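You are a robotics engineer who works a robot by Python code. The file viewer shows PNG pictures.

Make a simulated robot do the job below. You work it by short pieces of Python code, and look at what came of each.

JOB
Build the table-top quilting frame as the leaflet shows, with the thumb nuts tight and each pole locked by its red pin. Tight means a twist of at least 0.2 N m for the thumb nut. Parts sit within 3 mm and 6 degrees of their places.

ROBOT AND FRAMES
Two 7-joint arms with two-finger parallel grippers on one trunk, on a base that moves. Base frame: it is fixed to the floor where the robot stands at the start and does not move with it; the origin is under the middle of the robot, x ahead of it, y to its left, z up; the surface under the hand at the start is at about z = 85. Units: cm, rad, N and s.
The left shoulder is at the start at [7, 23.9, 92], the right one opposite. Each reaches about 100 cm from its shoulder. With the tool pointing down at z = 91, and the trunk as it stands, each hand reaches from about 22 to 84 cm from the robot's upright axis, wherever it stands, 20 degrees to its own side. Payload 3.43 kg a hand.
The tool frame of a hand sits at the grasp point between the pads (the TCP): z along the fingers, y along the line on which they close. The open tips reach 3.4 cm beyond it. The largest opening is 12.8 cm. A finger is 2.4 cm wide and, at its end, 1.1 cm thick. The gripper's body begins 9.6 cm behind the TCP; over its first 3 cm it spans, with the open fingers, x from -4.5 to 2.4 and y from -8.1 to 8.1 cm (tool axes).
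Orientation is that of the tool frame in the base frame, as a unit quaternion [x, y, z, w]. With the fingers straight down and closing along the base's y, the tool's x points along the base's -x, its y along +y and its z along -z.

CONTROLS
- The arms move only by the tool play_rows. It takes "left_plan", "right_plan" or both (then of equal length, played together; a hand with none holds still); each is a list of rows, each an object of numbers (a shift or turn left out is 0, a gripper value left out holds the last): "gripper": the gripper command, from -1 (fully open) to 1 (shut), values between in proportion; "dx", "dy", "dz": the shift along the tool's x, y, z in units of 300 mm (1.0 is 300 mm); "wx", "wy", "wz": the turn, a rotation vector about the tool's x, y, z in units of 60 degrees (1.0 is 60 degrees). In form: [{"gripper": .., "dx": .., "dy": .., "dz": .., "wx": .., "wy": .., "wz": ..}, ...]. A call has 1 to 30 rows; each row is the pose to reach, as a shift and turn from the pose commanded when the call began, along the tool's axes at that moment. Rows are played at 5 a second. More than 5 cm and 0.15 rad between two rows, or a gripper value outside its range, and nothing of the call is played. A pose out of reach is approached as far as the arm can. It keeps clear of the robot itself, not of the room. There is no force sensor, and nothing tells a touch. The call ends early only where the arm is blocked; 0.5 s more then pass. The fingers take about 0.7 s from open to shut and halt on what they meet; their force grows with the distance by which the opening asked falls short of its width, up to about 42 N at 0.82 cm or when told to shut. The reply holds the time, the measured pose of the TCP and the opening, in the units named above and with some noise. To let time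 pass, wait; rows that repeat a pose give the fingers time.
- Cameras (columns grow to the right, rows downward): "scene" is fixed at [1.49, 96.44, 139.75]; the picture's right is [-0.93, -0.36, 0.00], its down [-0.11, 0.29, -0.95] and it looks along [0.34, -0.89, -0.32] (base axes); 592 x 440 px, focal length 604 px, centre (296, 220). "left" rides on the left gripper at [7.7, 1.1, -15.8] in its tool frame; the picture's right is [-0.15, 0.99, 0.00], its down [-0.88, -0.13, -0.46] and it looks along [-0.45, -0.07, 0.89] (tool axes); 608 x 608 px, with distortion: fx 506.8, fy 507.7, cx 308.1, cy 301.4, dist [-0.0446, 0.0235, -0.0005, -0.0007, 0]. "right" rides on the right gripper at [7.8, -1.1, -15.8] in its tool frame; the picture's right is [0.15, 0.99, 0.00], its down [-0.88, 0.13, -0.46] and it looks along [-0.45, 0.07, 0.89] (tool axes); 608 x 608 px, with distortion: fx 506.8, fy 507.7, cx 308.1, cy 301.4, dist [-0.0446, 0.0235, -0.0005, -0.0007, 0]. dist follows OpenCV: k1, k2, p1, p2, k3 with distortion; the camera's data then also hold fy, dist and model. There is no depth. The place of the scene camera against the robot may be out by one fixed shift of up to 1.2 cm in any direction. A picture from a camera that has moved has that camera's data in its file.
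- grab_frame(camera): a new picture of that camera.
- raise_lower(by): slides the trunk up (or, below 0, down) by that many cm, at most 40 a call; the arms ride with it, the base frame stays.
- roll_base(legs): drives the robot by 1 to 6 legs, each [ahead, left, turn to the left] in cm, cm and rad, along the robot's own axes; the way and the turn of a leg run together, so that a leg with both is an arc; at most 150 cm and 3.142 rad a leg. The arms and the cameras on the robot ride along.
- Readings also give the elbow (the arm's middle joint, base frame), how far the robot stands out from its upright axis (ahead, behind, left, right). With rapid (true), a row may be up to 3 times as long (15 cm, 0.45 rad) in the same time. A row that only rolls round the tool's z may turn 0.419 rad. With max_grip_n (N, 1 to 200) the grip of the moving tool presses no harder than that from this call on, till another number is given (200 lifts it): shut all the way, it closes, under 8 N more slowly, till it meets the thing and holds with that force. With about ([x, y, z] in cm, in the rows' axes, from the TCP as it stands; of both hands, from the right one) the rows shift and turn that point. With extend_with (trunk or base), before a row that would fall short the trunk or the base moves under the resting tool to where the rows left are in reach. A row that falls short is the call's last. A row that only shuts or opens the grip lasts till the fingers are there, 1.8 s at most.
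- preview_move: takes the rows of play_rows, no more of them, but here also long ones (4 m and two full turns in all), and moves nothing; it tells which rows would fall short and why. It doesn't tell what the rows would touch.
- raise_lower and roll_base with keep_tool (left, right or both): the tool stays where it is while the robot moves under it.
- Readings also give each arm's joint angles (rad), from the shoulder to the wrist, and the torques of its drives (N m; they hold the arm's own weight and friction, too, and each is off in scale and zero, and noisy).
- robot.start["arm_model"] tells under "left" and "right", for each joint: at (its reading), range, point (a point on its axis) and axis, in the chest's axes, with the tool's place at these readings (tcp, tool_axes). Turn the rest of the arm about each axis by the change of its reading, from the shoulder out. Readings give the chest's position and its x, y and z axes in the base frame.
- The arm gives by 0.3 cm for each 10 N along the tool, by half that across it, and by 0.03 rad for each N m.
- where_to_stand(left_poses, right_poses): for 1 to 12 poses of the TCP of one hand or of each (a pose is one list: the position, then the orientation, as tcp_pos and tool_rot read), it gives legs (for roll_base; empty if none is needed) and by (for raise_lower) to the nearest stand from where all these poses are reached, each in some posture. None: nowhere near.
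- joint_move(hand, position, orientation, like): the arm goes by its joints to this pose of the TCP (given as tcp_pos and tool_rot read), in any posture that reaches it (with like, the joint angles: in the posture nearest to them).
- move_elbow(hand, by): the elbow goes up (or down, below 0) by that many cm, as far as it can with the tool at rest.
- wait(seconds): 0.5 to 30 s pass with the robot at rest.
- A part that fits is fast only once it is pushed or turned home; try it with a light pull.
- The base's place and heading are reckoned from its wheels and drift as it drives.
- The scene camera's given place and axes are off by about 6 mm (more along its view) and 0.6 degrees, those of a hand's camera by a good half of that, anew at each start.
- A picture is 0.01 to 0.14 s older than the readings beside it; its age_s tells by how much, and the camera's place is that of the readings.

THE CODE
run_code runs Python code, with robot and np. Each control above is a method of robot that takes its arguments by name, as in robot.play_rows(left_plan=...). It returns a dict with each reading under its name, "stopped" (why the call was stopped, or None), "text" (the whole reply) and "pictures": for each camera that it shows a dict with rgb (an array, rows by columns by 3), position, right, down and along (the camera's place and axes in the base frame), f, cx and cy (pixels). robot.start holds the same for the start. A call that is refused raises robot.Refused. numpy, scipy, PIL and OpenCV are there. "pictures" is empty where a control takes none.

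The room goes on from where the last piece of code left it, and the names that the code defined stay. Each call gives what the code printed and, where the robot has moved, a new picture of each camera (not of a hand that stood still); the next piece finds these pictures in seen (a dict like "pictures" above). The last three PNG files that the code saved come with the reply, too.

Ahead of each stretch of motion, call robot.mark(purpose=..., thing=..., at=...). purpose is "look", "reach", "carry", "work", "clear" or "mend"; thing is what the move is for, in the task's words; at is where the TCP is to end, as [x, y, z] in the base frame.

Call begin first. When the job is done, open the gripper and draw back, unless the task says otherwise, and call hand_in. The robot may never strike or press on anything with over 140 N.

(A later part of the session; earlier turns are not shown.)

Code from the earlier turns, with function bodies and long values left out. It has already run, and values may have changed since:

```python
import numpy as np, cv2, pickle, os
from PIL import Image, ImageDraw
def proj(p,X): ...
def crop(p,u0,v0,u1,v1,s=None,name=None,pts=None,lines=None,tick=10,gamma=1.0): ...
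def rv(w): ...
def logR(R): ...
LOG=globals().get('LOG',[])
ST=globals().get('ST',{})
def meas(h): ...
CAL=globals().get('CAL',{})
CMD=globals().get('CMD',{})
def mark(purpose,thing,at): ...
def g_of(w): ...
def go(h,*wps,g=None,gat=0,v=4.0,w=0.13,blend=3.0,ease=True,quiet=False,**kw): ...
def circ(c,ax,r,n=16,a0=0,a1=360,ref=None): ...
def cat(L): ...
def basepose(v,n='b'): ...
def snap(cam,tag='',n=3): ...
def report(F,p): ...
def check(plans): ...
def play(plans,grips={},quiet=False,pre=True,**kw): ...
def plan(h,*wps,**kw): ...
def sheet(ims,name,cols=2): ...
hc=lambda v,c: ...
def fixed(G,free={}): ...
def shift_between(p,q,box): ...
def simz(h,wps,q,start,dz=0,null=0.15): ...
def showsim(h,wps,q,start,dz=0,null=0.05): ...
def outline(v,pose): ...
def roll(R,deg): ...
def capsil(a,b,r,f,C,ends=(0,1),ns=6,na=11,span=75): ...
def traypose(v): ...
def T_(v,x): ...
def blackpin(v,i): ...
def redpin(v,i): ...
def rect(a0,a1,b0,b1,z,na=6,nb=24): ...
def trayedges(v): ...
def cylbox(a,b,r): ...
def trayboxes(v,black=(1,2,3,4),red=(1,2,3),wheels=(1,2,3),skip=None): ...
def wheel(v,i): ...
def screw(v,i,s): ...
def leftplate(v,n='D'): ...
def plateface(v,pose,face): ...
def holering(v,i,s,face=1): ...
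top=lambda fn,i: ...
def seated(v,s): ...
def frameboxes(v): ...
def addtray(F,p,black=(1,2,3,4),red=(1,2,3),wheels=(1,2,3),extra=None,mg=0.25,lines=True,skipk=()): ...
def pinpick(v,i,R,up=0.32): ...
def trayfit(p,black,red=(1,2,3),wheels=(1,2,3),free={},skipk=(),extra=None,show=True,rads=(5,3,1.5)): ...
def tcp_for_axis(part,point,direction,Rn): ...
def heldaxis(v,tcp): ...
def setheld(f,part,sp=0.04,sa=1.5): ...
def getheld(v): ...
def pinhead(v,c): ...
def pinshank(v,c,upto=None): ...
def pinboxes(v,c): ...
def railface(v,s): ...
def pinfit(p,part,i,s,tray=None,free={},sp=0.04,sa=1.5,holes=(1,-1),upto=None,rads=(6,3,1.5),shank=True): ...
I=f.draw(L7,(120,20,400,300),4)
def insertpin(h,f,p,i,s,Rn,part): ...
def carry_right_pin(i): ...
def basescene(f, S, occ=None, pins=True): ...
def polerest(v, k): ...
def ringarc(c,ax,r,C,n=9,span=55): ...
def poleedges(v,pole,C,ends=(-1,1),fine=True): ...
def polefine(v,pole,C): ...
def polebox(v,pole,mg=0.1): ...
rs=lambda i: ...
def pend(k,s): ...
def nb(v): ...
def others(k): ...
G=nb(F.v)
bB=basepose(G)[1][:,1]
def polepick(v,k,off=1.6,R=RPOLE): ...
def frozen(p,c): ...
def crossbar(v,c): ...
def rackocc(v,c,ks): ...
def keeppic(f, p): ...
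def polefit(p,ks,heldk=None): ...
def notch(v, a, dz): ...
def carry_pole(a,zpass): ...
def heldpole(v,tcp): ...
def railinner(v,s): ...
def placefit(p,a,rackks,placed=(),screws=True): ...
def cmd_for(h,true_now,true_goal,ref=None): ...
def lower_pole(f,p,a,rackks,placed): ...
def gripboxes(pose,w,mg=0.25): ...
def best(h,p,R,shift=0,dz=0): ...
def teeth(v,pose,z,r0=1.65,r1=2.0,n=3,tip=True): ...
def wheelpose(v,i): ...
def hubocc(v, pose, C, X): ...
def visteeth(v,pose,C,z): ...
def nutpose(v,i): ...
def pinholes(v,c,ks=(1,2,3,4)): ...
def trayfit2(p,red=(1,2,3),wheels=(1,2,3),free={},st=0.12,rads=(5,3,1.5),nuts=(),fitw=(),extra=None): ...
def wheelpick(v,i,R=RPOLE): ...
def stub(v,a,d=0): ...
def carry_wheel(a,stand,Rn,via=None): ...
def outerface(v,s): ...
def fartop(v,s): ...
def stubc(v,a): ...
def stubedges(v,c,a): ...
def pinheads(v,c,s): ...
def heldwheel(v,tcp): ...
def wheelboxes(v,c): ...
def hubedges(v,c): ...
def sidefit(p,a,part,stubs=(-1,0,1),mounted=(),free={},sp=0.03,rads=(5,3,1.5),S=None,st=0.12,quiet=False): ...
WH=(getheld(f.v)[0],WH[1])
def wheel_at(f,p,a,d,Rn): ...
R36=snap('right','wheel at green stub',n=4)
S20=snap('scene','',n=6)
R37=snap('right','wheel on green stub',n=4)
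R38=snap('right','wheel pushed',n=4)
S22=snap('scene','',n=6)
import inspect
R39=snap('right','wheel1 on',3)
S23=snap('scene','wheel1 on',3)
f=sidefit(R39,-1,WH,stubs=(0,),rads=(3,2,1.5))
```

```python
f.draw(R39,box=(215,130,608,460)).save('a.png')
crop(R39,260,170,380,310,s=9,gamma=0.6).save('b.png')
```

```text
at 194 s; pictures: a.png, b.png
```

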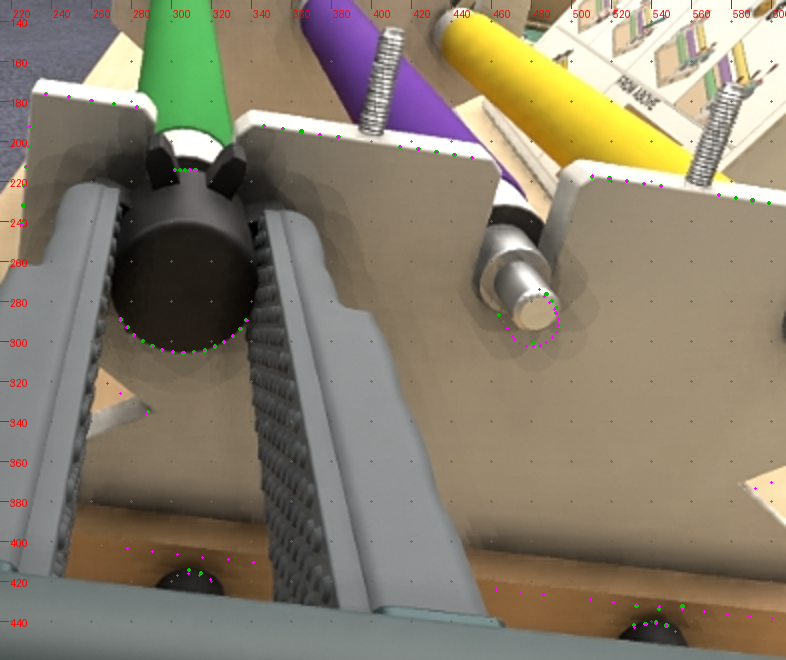

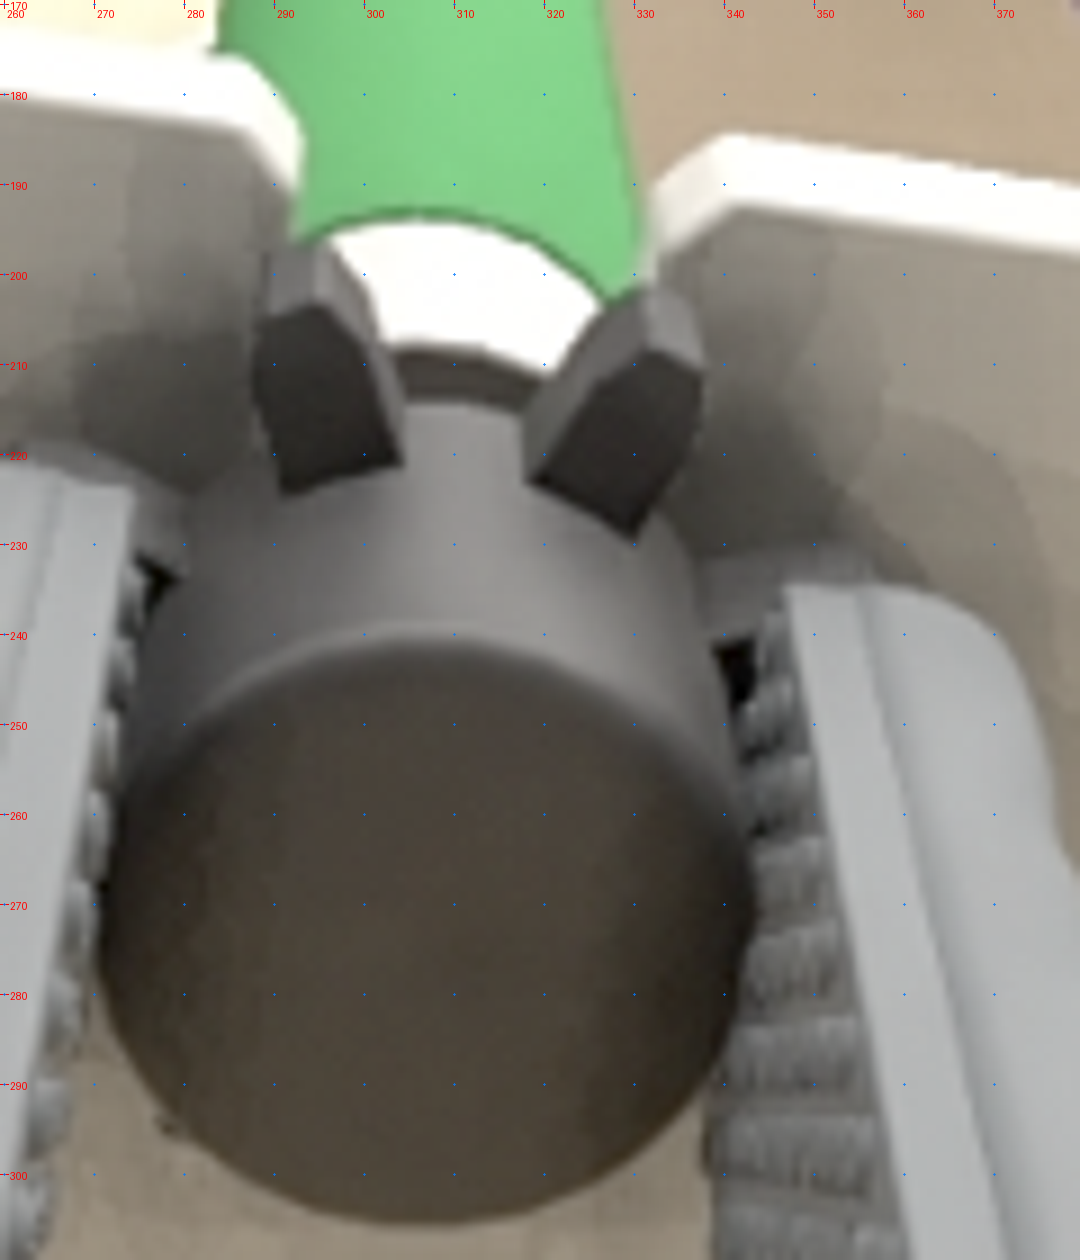

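```python
import dis
print(seated(G,-1),seated(G,1))
for k in ['Ca','Cb','Cr','Da','Db','Dr']:
    v=dict(G); v[k]+=1; print(k,[np.round(seated(v,s)[0]-seated(G,s)[0],2) for s in(-1,1)])
print(CAL)
for p in LOG[-14:]:
    if p['cam']=='right':
        print(p['id'],p['tag'],p['tcp'][0],p['cmd'][0],proj(p,stubc(G,0)))
sheet([crop(p,400,120,608,330,s=3) for p in LOG[-14:] if p['cam']=='right'][-6:],'a.png',3)
```

```text
(array([ 43.158, -46.991,  99.959]), array([[ 0.997, -0.08 ,  0.   ],
       [ 0.08 ,  0.997, -0.002],
       [ 0.   ,  0.002,  1.   ]])) (array([ 40.411, -12.577,  99.959]), array([[ 0.997, -0.08 , -0.   ],
       [ 0.08 ,  0.997,  0.001],
       [ 0.   , -0.001,  1.   ]]))
Ca [array([1.  , 0.08, 0.  ]), array([0., 0., 0.])]
Cb [array([-0.08,  1.  ,  0.  ]), array([0., 0., 0.])]
Cr [array([0., 0., 0.]), array([0., 0., 0.])]
Da [array([0., 0., 0.]), array([1.  , 0.08, 0.  ])]
Db [array([0., 0., 0.]), array([-0.08,  1.  ,  0.  ])]
Dr [array([0., 0., 0.]), array([0., 0., 0.])]
{'right': (array([-0.007, -0.002,  0.   ]), array([ 0.014, -0.007, -0.362])), 'scene': (array([-0.007,  0.   , -0.009]), array([-0.001,  0.322, -0.6  ])), 'left': (array([ 0.002,  0.   , -0.001]), array([ 0.159, -0.181,  0.153]))}
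75 pole seated [ 34.155 -28.689  99.544] [ 34.225 -28.666  99.299] [378.623 603.684]
76 above wheel 1 [ 39.061   2.846 104.055] [ 38.9   2.8 104. ] [271.615 741.351]
78 at wheel 1 [38.852  2.799 90.182] [38.838  2.803 90.238] [ 261.245 1003.095]
79 wheel 1 gripped [38.788  2.751 90.278] [38.838  2.803 90.238] [ 263.419 1000.298]
80 wheel before green stub [ 36.437 -60.334  97.48 ] [ 36.659 -60.389  97.542] [444.192 226.895]
81 wheel at green stub [ 36.276 -54.936  97.441] [ 36.489 -54.968  97.472] [468.714 265.238]
83 wheel on green stub [ 36.143 -53.755  97.528] [ 36.311 -53.722  97.584] [475.41  276.945]
85 wheel pushed [ 36.06  -52.453  97.595] [ 36.208 -52.426  97.584] [483.061 291.467]
87 wheel1 on [ 36.06  -52.453  97.595] [ 36.208 -52.426  97.584] [483.061 291.467]
at 194 s; pictures: a.png
```

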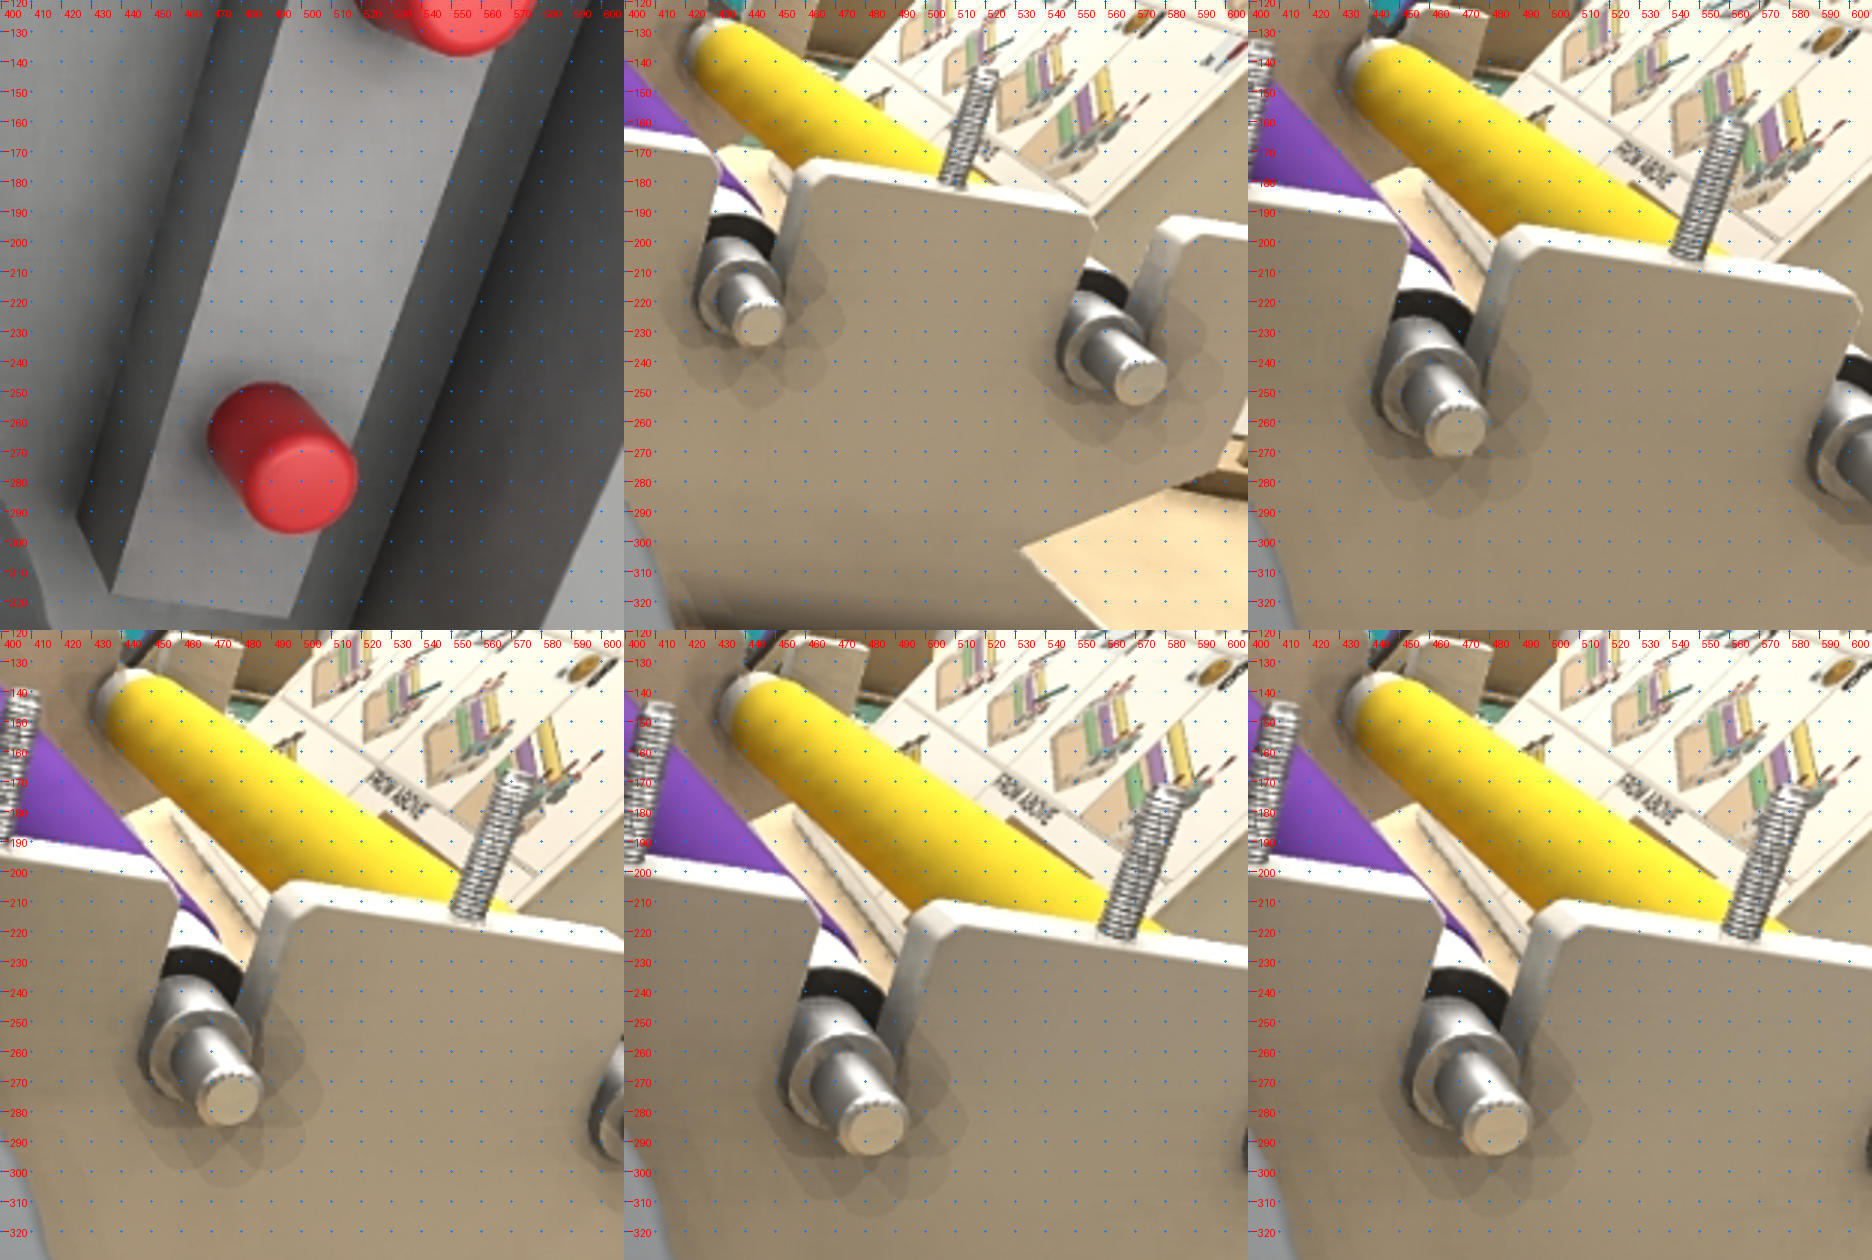

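```python
def platefit_side(p,part,init=(0,0,0),stubs=(0,),mounted=(),rads=(3,2,1.5),free={},pts=()):
    f=fixed(G,free); f.pic(p,st=0.5,sr=0.003); setheld(f,part,0.03,0.3); k=p['id']
    for i in range(3): f.v[f'p{k}_t{i}']=init[i]
    mb=lambda v,c:[((stubc(v,k),basepose(v)[1]),[-2.5,-1.7,-2.5],[2.5,1.7,2.5]) for k in mounted]
    occ=lambda v,c:wheelboxes(v,c)+mb(v,c)
    f.edges(p,hubedges,sig=0.8,along=0.7,mg=0.05)
    f.edges(p,lambda v,c:outerface(v,-1),occ,sig=0.6,thr=4)
    f.edges(p,lambda v,c:fartop(v,-1),occ,sig=0.6,thr=4)
    for k in stubs: f.edges(p,lambda v,c,k=k:stubedges(v,c,k),occ,sig=0.6,along=0.5)
    for fn,uv in pts: f.point(p,fn,uv,1.0)
    f.solve(rads=rads); report(f,p)
    o,ax=heldaxis(f.v,f.cam(p['id'],f.v)['tcp']); P,Rb=seated(f.v,-1)
    print('wheel face in the plate frame',Rb.T@(o-P),'axis',Rb.T@ax); return f
for init in [(0,-0.5,0),(0,0,-0.3)]:
    f=platefit_side(R39,WH,init,free={'S1b':0.15,'Cr':1.5})
f.draw(R39,box=(215,130,608,460)).save('a.png')
f=platefit_side(LOG[83],WH,(0,0,0),free={'S1b':0.15,'Cr':1.5})
f=platefit_side(LOG[81],WH,(0,0,0),free={'S1b':0.15,'Cr':1.5})
for b in [(290,240,420,290),(330,205,390,235),(400,178,442,196),(420,210,450,235)]:
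    print(b,[shift_between(S,S23,b)[0].round(2) for S in (LOG[82],LOG[84],LOG[86]) if S['cam']=='scene'])
print([(p['id'],p['cam'],p['tag']) for p in LOG[-14:]])
```

```text
edges: 87:20/20 0.07 87:35/36 0.17 87:18/18 0.09 87:17/19 0.25
Cr=0.184(0.336)  S1b=0.076(0.036)  qx=0.010(0.015)  qy=-0.002(0.025)  qz=4.547(0.027)  qb=-0.168(0.268)  qg=0.038(0.569)
   pic 87 [ 0.01 -0.21 -0.18] [-0.04  0.02  0.05];
  pic 87 read - fit: [-0.06  0.24  0.2 ] [ 0.07 -0.06 -0.23]
  pic 87 cam - fit: [-0.13  0.12  0.15] [ 0.1  -0.04 -0.05]
  pic 87 cmd - fit: [0.14 0.24 0.17] [-0.17  0.19  0.52]
wheel face in the plate frame [-7.492 -0.553 -2.547] axis [ 0.007  1.    -0.01 ]
edges: 87:20/20 0.07 87:35/36 0.17 87:18/18 0.10 87:17/19 0.27
Cr=0.187(0.336)  S1b=0.076(0.036)  qx=0.010(0.015)  qy=-0.002(0.025)  qz=4.547(0.027)  qb=-0.168(0.268)  qg=0.038(0.569)
   pic 87 [ 0.01 -0.21 -0.18] [-0.04  0.01  0.05];
  pic 87 read - fit: [-0.06  0.24  0.2 ] [ 0.07 -0.06 -0.22]
  pic 87 cam - fit: [-0.13  0.12  0.15] [ 0.1  -0.04 -0.05]
  pic 87 cmd - fit: [0.14 0.24 0.17] [-0.17  0.19  0.52]
wheel face in the plate frame [-7.492 -0.553 -2.547] axis [ 0.007  1.    -0.01 ]
edges: 83:20/20 0.09 83:39/39 0.19 83:19/19 0.08 83:18/19 0.40
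Cr=1.395(0.334)  S1b=0.097(0.038)  qx=0.006(0.015)  qy=-0.006(0.025)  qz=4.546(0.027)  qb=-0.174(0.268)  qg=0.082(0.570)
   pic 83 [ 0.03  0.16 -0.12] [-0.05 -0.04  0.05];
  pic 83 read - fit: [-0.1  -0.14  0.11] [ 0.04  0.03 -0.15]
  pic 83 cam - fit: [-0.15 -0.25  0.07] [ 0.15 -0.01 -0.05]
  pic 83 cmd - fit: [ 0.14 -0.13  0.18] [-0.18  0.16  0.25]
wheel face in the plate frame [-7.487 -1.54  -2.528] axis [ 0.003  1.    -0.031]
edges: 81:20/20 0.21 81:38/38 0.13 81:20/20 0.06 81:19/19 0.37
Cr=1.468(0.347)  S1b=0.086(0.041)  qx=0.020(0.017)  qy=-0.002(0.025)  qz=4.543(0.027)  qb=-0.083(0.275)  qg=0.005(0.571)
   pic 81 [ 0.04  0.09 -0.15] [-0.03 -0.02  0.08];
  pic 81 read - fit: [-0.13  0.01  0.12] [ 0.09 -0.01 -0.16]
  pic 81 cam - fit: [-0.18 -0.21  0.15] [ 0.06  0.07 -0.01]
  pic 81 cmd - fit: [ 0.18 -0.12  0.18] [-0.2   0.02  0.03]
wheel face in the plate frame [-7.482 -2.807 -2.553] axis [-0.007  1.    -0.023]
(290, 240, 420, 290) [array([-0.04,  0.06], dtype=float32), array([-0.01,  0.06], dtype=float32), array([0.01, 0.  ], dtype=float32)]
(330, 205, 390, 235) [array([-0.47,  0.27], dtype=float32), array([-0.5 ,  0.28], dtype=float32), array([0., 0.], dtype=float32)]
(400, 178, 442, 196) [array([-0.43,  0.2 ], dtype=float32), array([-0.41,  0.21], dtype=float32), array([0., 0.], dtype=float32)]
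(420, 210, 450, 235) [array([-0.08,  0.03], dtype=float32), array([-0.08,  0.03], dtype=float32), array([-0., -0.], dtype=float32)]
[(75, 'right', 'pole seated'), (76, 'right', 'above wheel 1'), (77, 'scene', 'poles in'), (78, 'right', 'at wheel 1'), (79, 'right', 'wheel 1 gripped'), (80, 'right', 'wheel before green stub'), (81, 'right', 'wheel at green stub'), (82, 'scene', ''), (83, 'right', 'wheel on green stub'), (84, 'scene', ''), (85, 'right', 'wheel pushed'), (86, 'scene', ''), (87, 'right', 'wheel1 on'), (88, 'scene', 'wheel1 on')]
at 194 s; pictures: a.png
```

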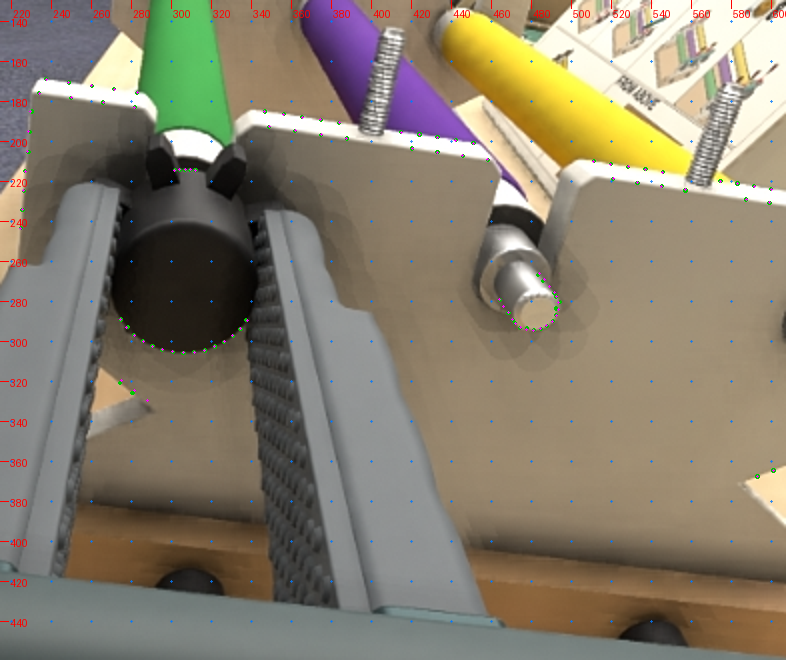

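```python
def collararcs(v,c,a):
    b=basepose(v)[1][:,1]; e=stubc(v,a); o=e+b*v['oT']
    return cat([circ(o-b*v['oS'],b,v['orc'],7,-22,22,ref=[0,0,1]),circ(o-b*v['oC'],b,v['orc'],5,-12,12,ref=[0,0,1])])
def wheeldepth(p,a,part,init=(0,0,0),stubs=(0,),mounted=(),sb=0.0):
    n='S%d'%(a+1); f=fixed(G,{n+'b':0.3,'Cr':1.5,**{'S%db'%(k+1):0.15 for k in stubs if k!=a}}); f.v[n+'b']=sb; f.pic(p,st=0.5,sr=0.003); setheld(f,part,0.03,0.3); k=p['id']
    for i in range(3): f.v[f'p{k}_t{i}']=init[i]
    mb=lambda v,c:[((stubc(v,k),basepose(v)[1]),[-2.5,-1.7,-2.5],[2.5,1.7,2.5]) for k in mounted]
    occ=lambda v,c:wheelboxes(v,c)+mb(v,c)
    f.edges(p,hubedges,sig=0.8,along=0.7,mg=0.05)
    f.edges(p,lambda v,c:outerface(v,-1),occ,sig=0.6,thr=4); f.edges(p,lambda v,c:fartop(v,-1),occ,sig=0.6,thr=4)
    for k in stubs: f.edges(p,lambda v,c,k=k:stubedges(v,c,k),occ,sig=0.6,along=0.5)
    f.edges(p,lambda v,c:collararcs(v,c,a),sig=0.5,along=0.5)
    f.solve(rads=(3,2,1.5))
    o,ax=heldaxis(f.v,f.cam(p['id'],f.v)['tcp']); P,Rb=seated(f.v,-1)
    print('wheel face in the plate frame',Rb.T@(o-P),'on the stub',basepose(f.v)[1].T@(o-stubc(f.v,a))); return f
fs=[wheeldepth(LOG[81],-1,WH,(0.04,0.09,-0.15)),wheeldepth(LOG[83],-1,WH,(0.03,0.16,-0.12)),wheeldepth(R39,-1,WH,(0.01,-0.21,-0.18))]
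sheet([f.draw(p,box=(275,165,345,235),sc=9) for f,p in zip(fs,(LOG[81],LOG[83],R39))],'a.png',3)
```

```text
edges: 81:20/20 0.21 81:38/38 0.13 81:20/20 0.05 81:19/19 0.48 81:12/12 0.15
Cr=1.506(0.344)  S0b=-0.160(0.042)  S1b=0.098(0.040)  qx=0.020(0.017)  qy=-0.002(0.025)  qz=4.543(0.027)  qb=-0.084(0.275)  qg=0.007(0.572)
   pic 81 [ 0.03  0.1  -0.15] [-0.05 -0.02  0.08];
wheel face in the plate frame [-7.487 -2.801 -2.552] on the stub [ 0.052 -0.254 -0.065]
edges: 83:20/20 0.09 83:39/39 0.20 83:19/19 0.08 83:18/19 0.39 83:12/12 0.12
Cr=1.387(0.335)  S0b=-0.126(0.038)  S1b=0.095(0.038)  qx=0.006(0.015)  qy=-0.006(0.025)  qz=4.546(0.027)  qb=-0.174(0.268)  qg=0.083(0.570)
   pic 83 [ 0.02  0.13 -0.12] [-0.05 -0.03  0.1 ];
wheel face in the plate frame [-7.5   -1.568 -2.521] on the stub [0.039 0.939 0.002]
edges: 87:20/20 0.07 87:35/36 0.18 87:18/18 0.09 87:17/19 0.27 87:12/12 0.07
Cr=0.202(0.332)  S0b=0.005(0.036)  S1b=0.076(0.035)  qx=0.010(0.015)  qy=-0.002(0.025)  qz=4.547(0.027)  qb=-0.174(0.268)  qg=0.050(0.569)
   pic 87 [ 0.01 -0.21 -0.18] [-0.03  0.02  0.07];
wheel face in the plate frame [-7.493 -0.557 -2.547] on the stub [0.045 1.767 0.011]
at 194 s; pictures: a.png
```

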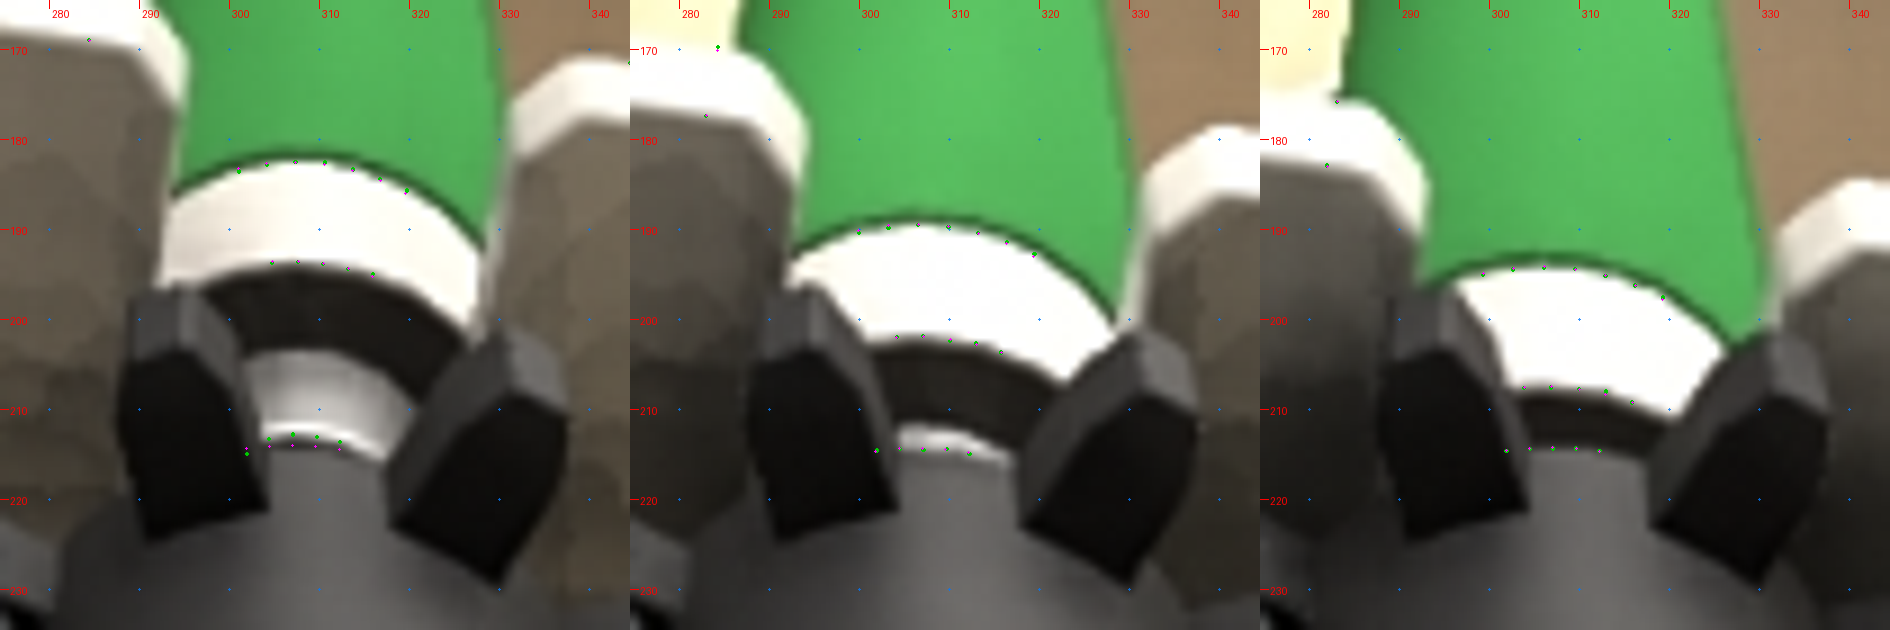

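```python
p0,R0_=CMD['right']; T=p0-bB*0.8
mark('work','wheel',T)
go('right',(T,R0_),v=0.4,ease=False)
R40=snap('right','wheel 1 pulled',3); S24=snap('scene','',3)
f=wheeldepth(R40,-1,WH,(0.0,0.1,-0.15),sb=-0.1)
for b in [(290,240,420,290),(330,205,390,235),(400,178,442,196)]: print(b,shift_between(S23,S24,b)[0].round(2))
sheet([crop(p,265,160,355,250,s=9) for p in (R39,R40)],'a.png',2)
```

```text
right t=195.2 tcp [ 36.03 -52.99  97.62] err [-0.24  0.23  0.04] [ 0.17 -0.2  -0.34] width 2.78 q [ 0.87  1.37 -1.58  1.53 -0.05  1.47 -2.28] stopped None
edges: 89:20/20 0.08 89:33/36 0.12 89:18/18 0.09 89:18/19 0.34 89:12/12 0.20
Cr=1.720(0.337)  S0b=0.027(0.037)  S1b=0.087(0.035)  qx=0.010(0.015)  qy=-0.001(0.025)  qz=4.547(0.027)  qb=-0.175(0.268)  qg=0.042(0.569)
   pic 89 [ 0.04  0.24 -0.12] [-0.06  0.02  0.08];
wheel face in the plate frame [-7.469 -0.825 -2.457] on the stub [0.07  1.543 0.08 ]
(290, 240, 420, 290) [ 0.07 -0.16]
(330, 205, 390, 235) [ 0.58 -0.36]
(400, 178, 442, 196) [ 0.4  -0.46]
at 195 s; pictures: scene, right, a.png
```

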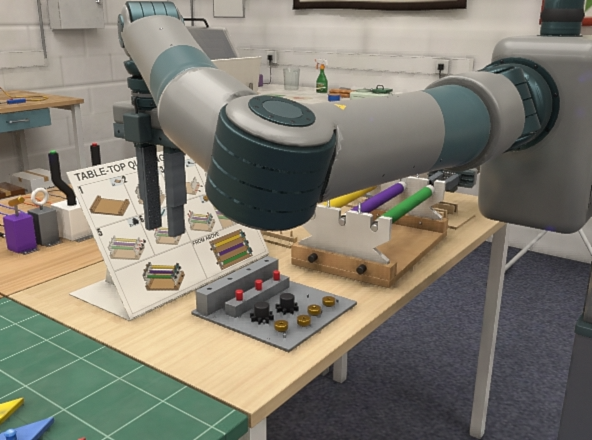

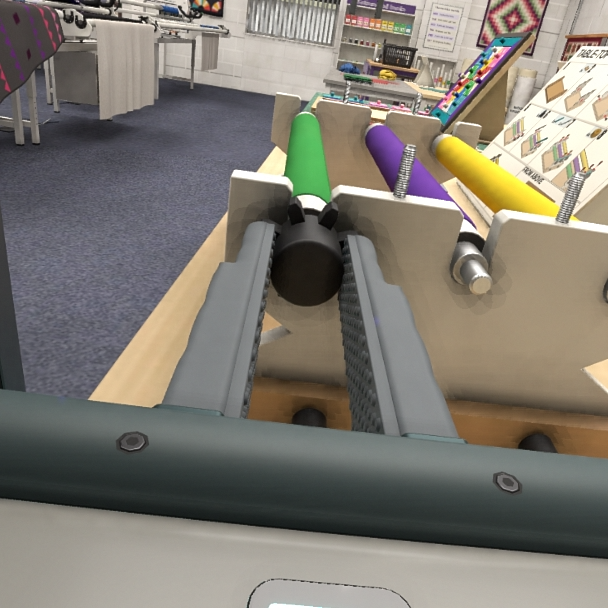

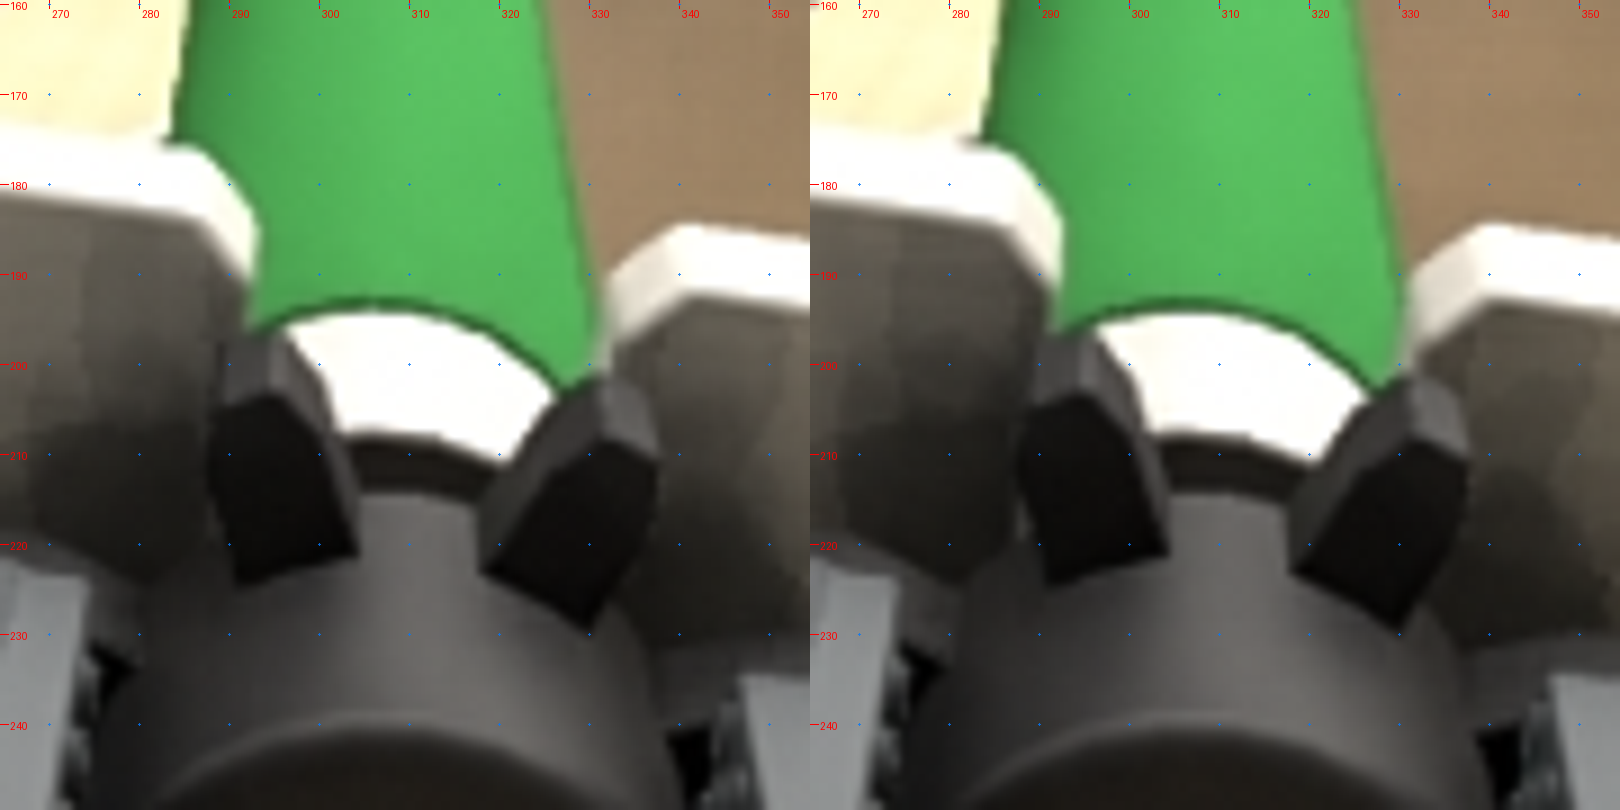

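```python
def leave_side(goal,Rg,mids=None):
    p0,R0_=CMD['right']
    if mids is None:
        w=logR(Rg.T@R0_); Rm=lambda t:Rg@rv(w*t); mids=[Rm(0.55),Rm(0.08)]
    b=p0-bB*5.5
    return plan('right',(b,R0_),(b+[0,-0.5,8.4],R0_),([b[0]+0.3,-42,111],mids[0]),([goal[0],goal[1]-14,max(109,goal[2]+4)],mids[1]),(goal,Rg),v=4.2,w=0.13,blend=2.2)
T2,R2=wheelpick(G,2); goal=T2+[0,0,9]
P=leave_side(goal,R2); print(len(P),check({'right':P}))
for a in P[::3]: print(a[0].round(1),a[1][:,2].round(2))
print(meas('left'),ST['left_joint angles'])
```

```text
23 every row is in reach
[ 36.4 -55.3  97.6] [-0.08  1.   -0.01]
[ 36.7 -57.6 106.4] [-0.08  0.99 -0.07]
[ 36.9 -48.3 109.2] [-0.06  0.9  -0.44]
[ 37.2 -37.7 110.8] [-0.04  0.7  -0.71]
[ 37.9 -25.4 110.1] [-0.03  0.51 -0.86]
[ 38.5 -13.1 109.5] [-0.01  0.29 -0.96]
[ 38.9  -1.3 107. ] [-0.   0.1 -1. ]
[ 38.9   8.4 100.2] [-0.    0.01 -1.  ]
(array([ 37.917,  40.013, 114.13 ]), array([[-0.003, -1.   ,  0.   ],
       [-1.   ,  0.003, -0.003],
       [ 0.003, -0.   , -1.   ]])) [1.143, 1.517, -0.817, 2.03, -1.44, 1.869, -1.047]
at 195 s; pictures: scene
```

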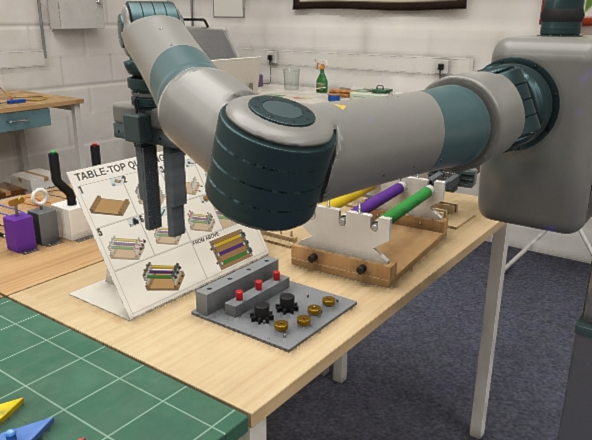

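```python
p0,R0_=CMD['right']; mark('clear','wheel',p0-bB*5.5)
play({'right':[(p0+bB*0.25,R0_),(p0+bB*0.25,R0_),(p0+bB*0.25,R0_)]},{'right':[g_of(4.6),None,None]})
mark('reach','wheel',T2)
play({'right':leave_side(goal,R2)})
R41=snap('right','above wheel 2',3); S25=snap('scene','',3)
f=trayfit2(R41,wheels=(2,3),free={'w2u':0.15,'w2v':0.15,'w2p':3,'w3u':0.2,'w3v':0.2,'w3p':8},fitw=(2,3))
f.draw(R41,box=(100,0,608,440)).save('a.png')
```

```text
right t=196.1 tcp [ 35.95 -52.85  97.65] err [-0.3   0.13  0.07] [ 0.27 -0.06  0.12] width 4.57 q [ 0.87  1.37 -1.58  1.53 -0.06  1.47 -2.27] stopped None
right t=201.9 tcp [38.92  9.88 99.24] err [-0.03  0.1  -0.01] [ 0.02 -0.16  0.01] width 4.57 q [ 1.6  -0.25 -1.71  1.58 -1.55  1.42  0.26] stopped None
edges: 91:106/106 0.11 91:0/0 0.00 91:34/34 0.21 91:34/34 0.32 91:44/44 0.08 91:15/15 0.06 91:41/48 0.27 91:14/15 0.15 91:55/56 0.20
w2u=38.933(0.011)  w2v=9.811(0.012)  w3u=40.477(0.009)  w3v=15.577(0.009)  w2p=-0.387(0.362)  w3p=3.127(0.223)
   pic 91 [ 0.09 -0.03 -0.02] [0.01 0.1  0.07];
  pic 91 read - fit: [-0.1   0.13 -0.04] [-0.03 -0.12 -0.02]
  pic 91 cam - fit: [-0.1  -0.12  0.18] [ 0.03 -0.14 -0.16]
  pic 91 cmd - fit: [-0.07  0.03 -0.03] [-0.06  0.04 -0.03]
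at 202 s; pictures: scene, right, a.png
```

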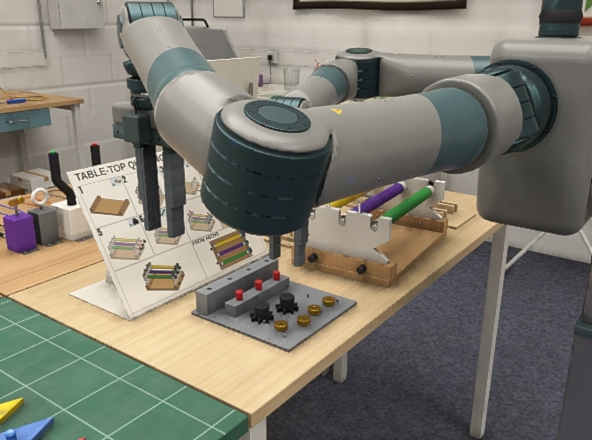

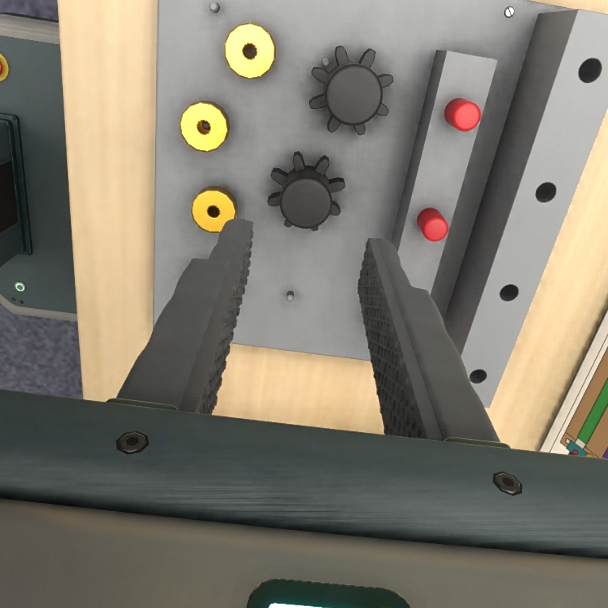

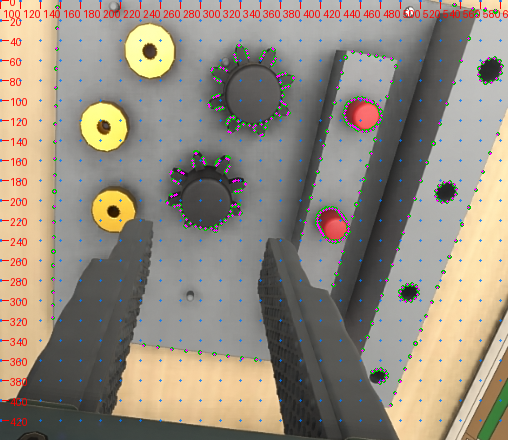

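```python
for k in ['w2u','w2v','w2p','w3u','w3v','w3p']: G[k]=f.v[k]
f2=trayfit2(R41,wheels=(2,3),free={'n2u':0.2,'n2v':0.2,'n3u':0.3,'n3v':0.3,'n4u':0.3,'n4v':0.3,'nr':0.1,'nhr':0.05},nuts=(2,3,4))
f2.draw(R41,box=(170,0,310,250)).save('a.png')
T2,R2=wheelpick(G,2); goalc=cmd_for('right',f.cam(R41['id'],f.v)['tcp'],(T2,R2),R41)
print(goalc[0],T2)
go('right',goalc,v=3.0)
R42=snap('right','at wheel 2',3)
f=trayfit2(R42,wheels=(2,3),free={},fitw=(2,3))
print(f.cam(R42['id'],f.v)['tcp'][0]-T2)
```

```text
edges: 91:106/106 0.12 91:0/0 0.00 91:34/34 0.20 91:34/34 0.31 91:44/44 0.09 91:26/26 0.12 91:34/34 0.18 91:34/34 0.15
nr=1.221(0.006)  nhr=0.366(0.008)  n2u=33.792(0.015)  n2v=8.131(0.018)  n3u=32.978(0.013)  n3v=12.726(0.015)  n4u=35.061(0.013)  n4v=16.748(0.013)
   pic 91 [ 0.09 -0.03 -0.02] [0.01 0.11 0.07];
  pic 91 read - fit: [-0.1   0.13 -0.04] [-0.03 -0.13 -0.02]
  pic 91 cam - fit: [-0.1  -0.12  0.17] [ 0.04 -0.15 -0.16]
  pic 91 cmd - fit: [-0.08  0.03 -0.03] [-0.05  0.03 -0.03]
[38.861  9.84  90.216] [38.933  9.811 90.246]
right t=203.4 tcp [38.85  9.98 90.22] err [-0.01  0.14  0.  ] [ 0.08 -0.2   0.04] width 4.57 q [ 1.47 -0.27 -1.83  1.53 -1.67  1.33  0.25] stopped None
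edges: 93:61/61 0.21 93:0/0 0.00 93:34/34 0.27 93:34/34 0.22 93:10/10 0.17 93:15/15 0.10 93:26/39 0.42 93:15/15 0.07 93:46/48 0.33

   pic 93 [ 0.02 -0.08 -0.08] [0.11 0.08 0.04];
  pic 93 read - fit: [-0.01  0.23  0.07] [-0.09 -0.14 -0.02]
  pic 93 cam - fit: [-0.07 -0.2   0.1 ] [-0.11 -0.05 -0.05]
  pic 93 cmd - fit: [0.   0.1  0.07] [-0.16  0.06 -0.06]
[-0.077 -0.066 -0.098]
at 203 s; pictures: scene, right, a.png
```

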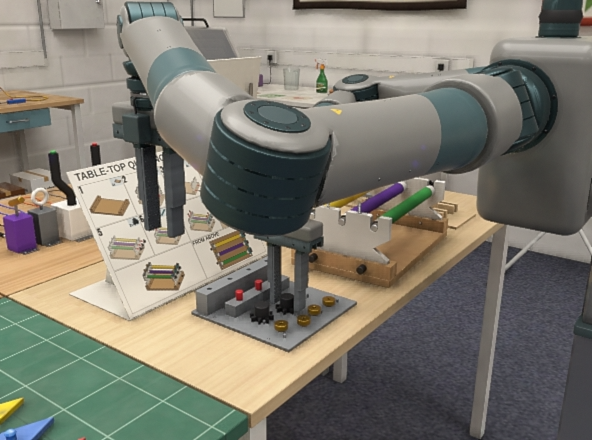

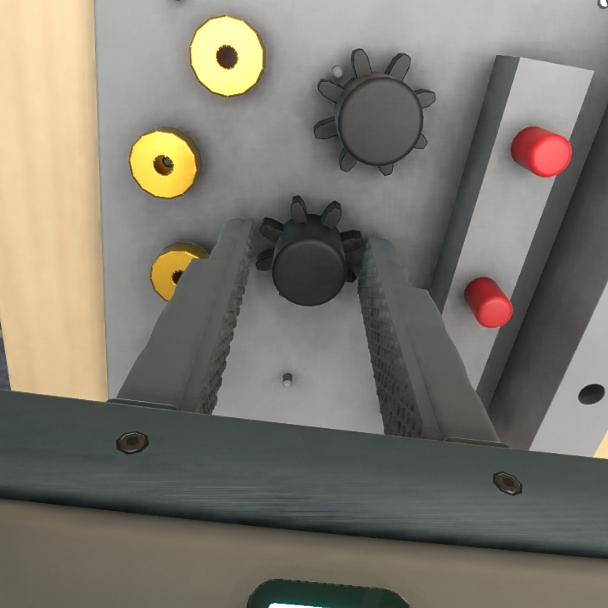

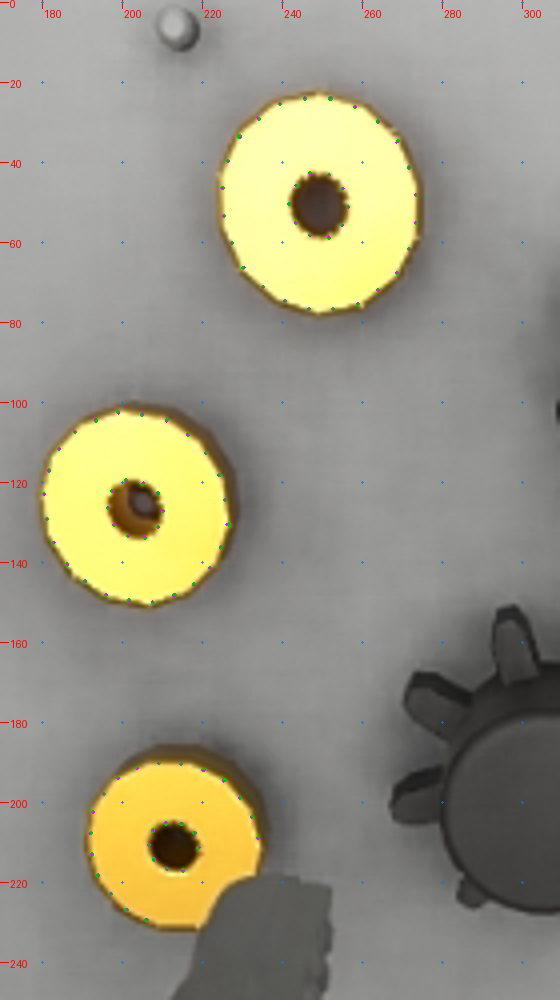

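```python
for k in ['n2u','n2v','n3u','n3v','n4u','n4v','nr','nhr']: G[k]=f2.v[k]
p0,R0_=CMD['right']; T=p0+[0.06,0.04,0.08]
play({'right':[(T,R0_)]},{'right':[1.0]})
R43=snap('right','wheel 2 gripped',3)
if ST['right_width']>3: robot.wait(seconds=0.5)
f=fixed(G,{}); f.pic(R43,st=0.12,sr=0.003); setheld(f,WH,0.1,1.0); addtray(f,R43,(),(1,2,3),(2,3)); f.edges(R43,pinholes,sig=0.6,along=0.5)
f.edges(R43,hubedges,sig=0.8,along=0.7,mg=0.05); f.solve(rads=(3,2,1.5)); report(f,R43)
tc=f.cam(R43['id'],f.v)['tcp']; print('from the tray',tc[1].T@(wheelpose(G,2)[0]-tc[0]),getheld(f.v))
sheet([crop(p,255,180,365,315,s=7,gamma=0.6) for p in (LOG[79],R43)],'a.png',2)
```

```text
right t=204.5 tcp [39.03  9.82 90.11] err [ 0.1  -0.06 -0.19] [-0.11 -0.06 -0.12] width 4.22 q [ 1.47 -0.27 -1.83  1.52 -1.66  1.33  0.25] stopped None
edges: 94:62/62 0.20 94:0/0 0.00 94:34/34 0.32 94:34/34 0.29 94:12/12 0.09 94:19/20 0.06
qx=0.036(0.033)  qy=-0.009(0.026)  qz=4.506(0.082)  qb=0.517(0.709)  qg=0.066(0.577)
   pic 94 [ 0.09 -0.04 -0.04] [ 0.11  0.1  -0.03];
  pic 94 read - fit: [-0.03  0.01 -0.07] [-0.15 -0.16  0.06]
  pic 94 cam - fit: [-0.14  0.05  0.1 ] [-0.07 -0.01 -0.09]
  pic 94 cmd - fit: [-0.13  0.06  0.11] [-0.05 -0.1   0.19]
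from the tray [-0.007 -0.108  4.509] (array([ 0.036, -0.009,  4.506]), array([0.009, 0.001, 1.   ]))
at 205 s; pictures: scene, right, a.png
```

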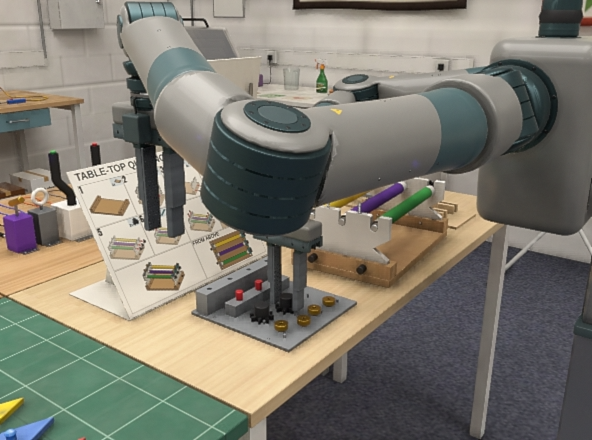

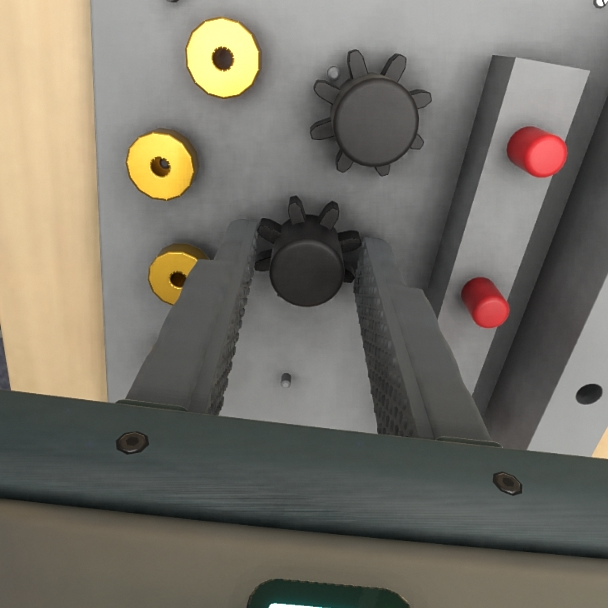

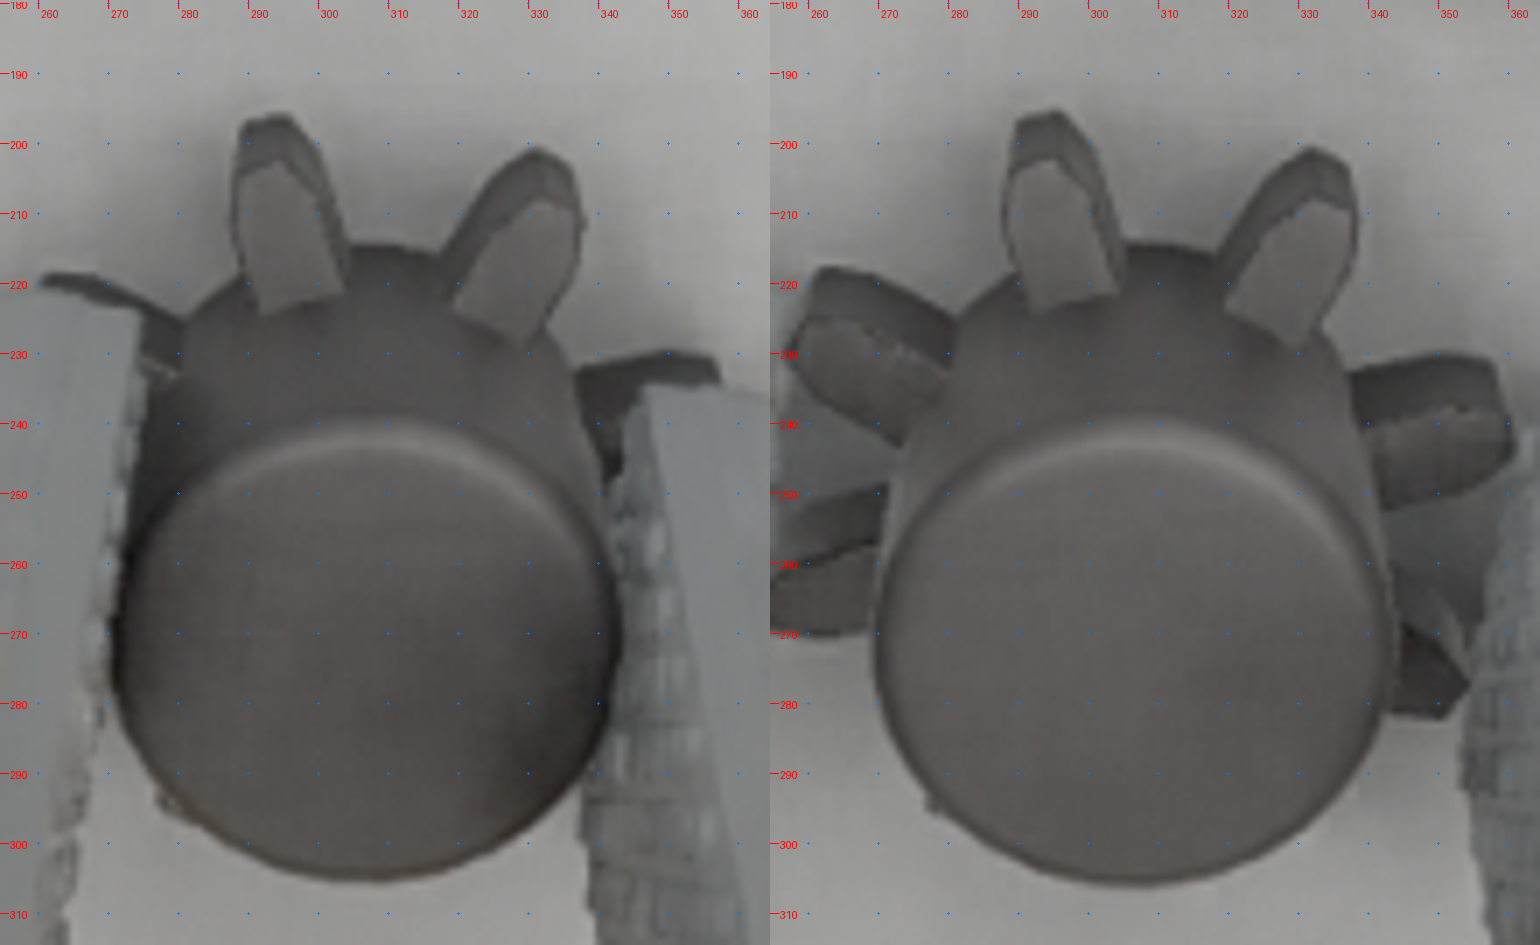

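```python
R44=snap('right','wheel 2 ?',3)
print(robot.preview_move(right_plan=[{'dz':0.0}]).get('right_width'))
sheet([crop(p,200,180,420,320,s=4,gamma=0.6) for p in (R42,R43,R44,LOG[78])],'a.png',2)
```

```text
None
at 205 s; pictures: scene, a.png
```

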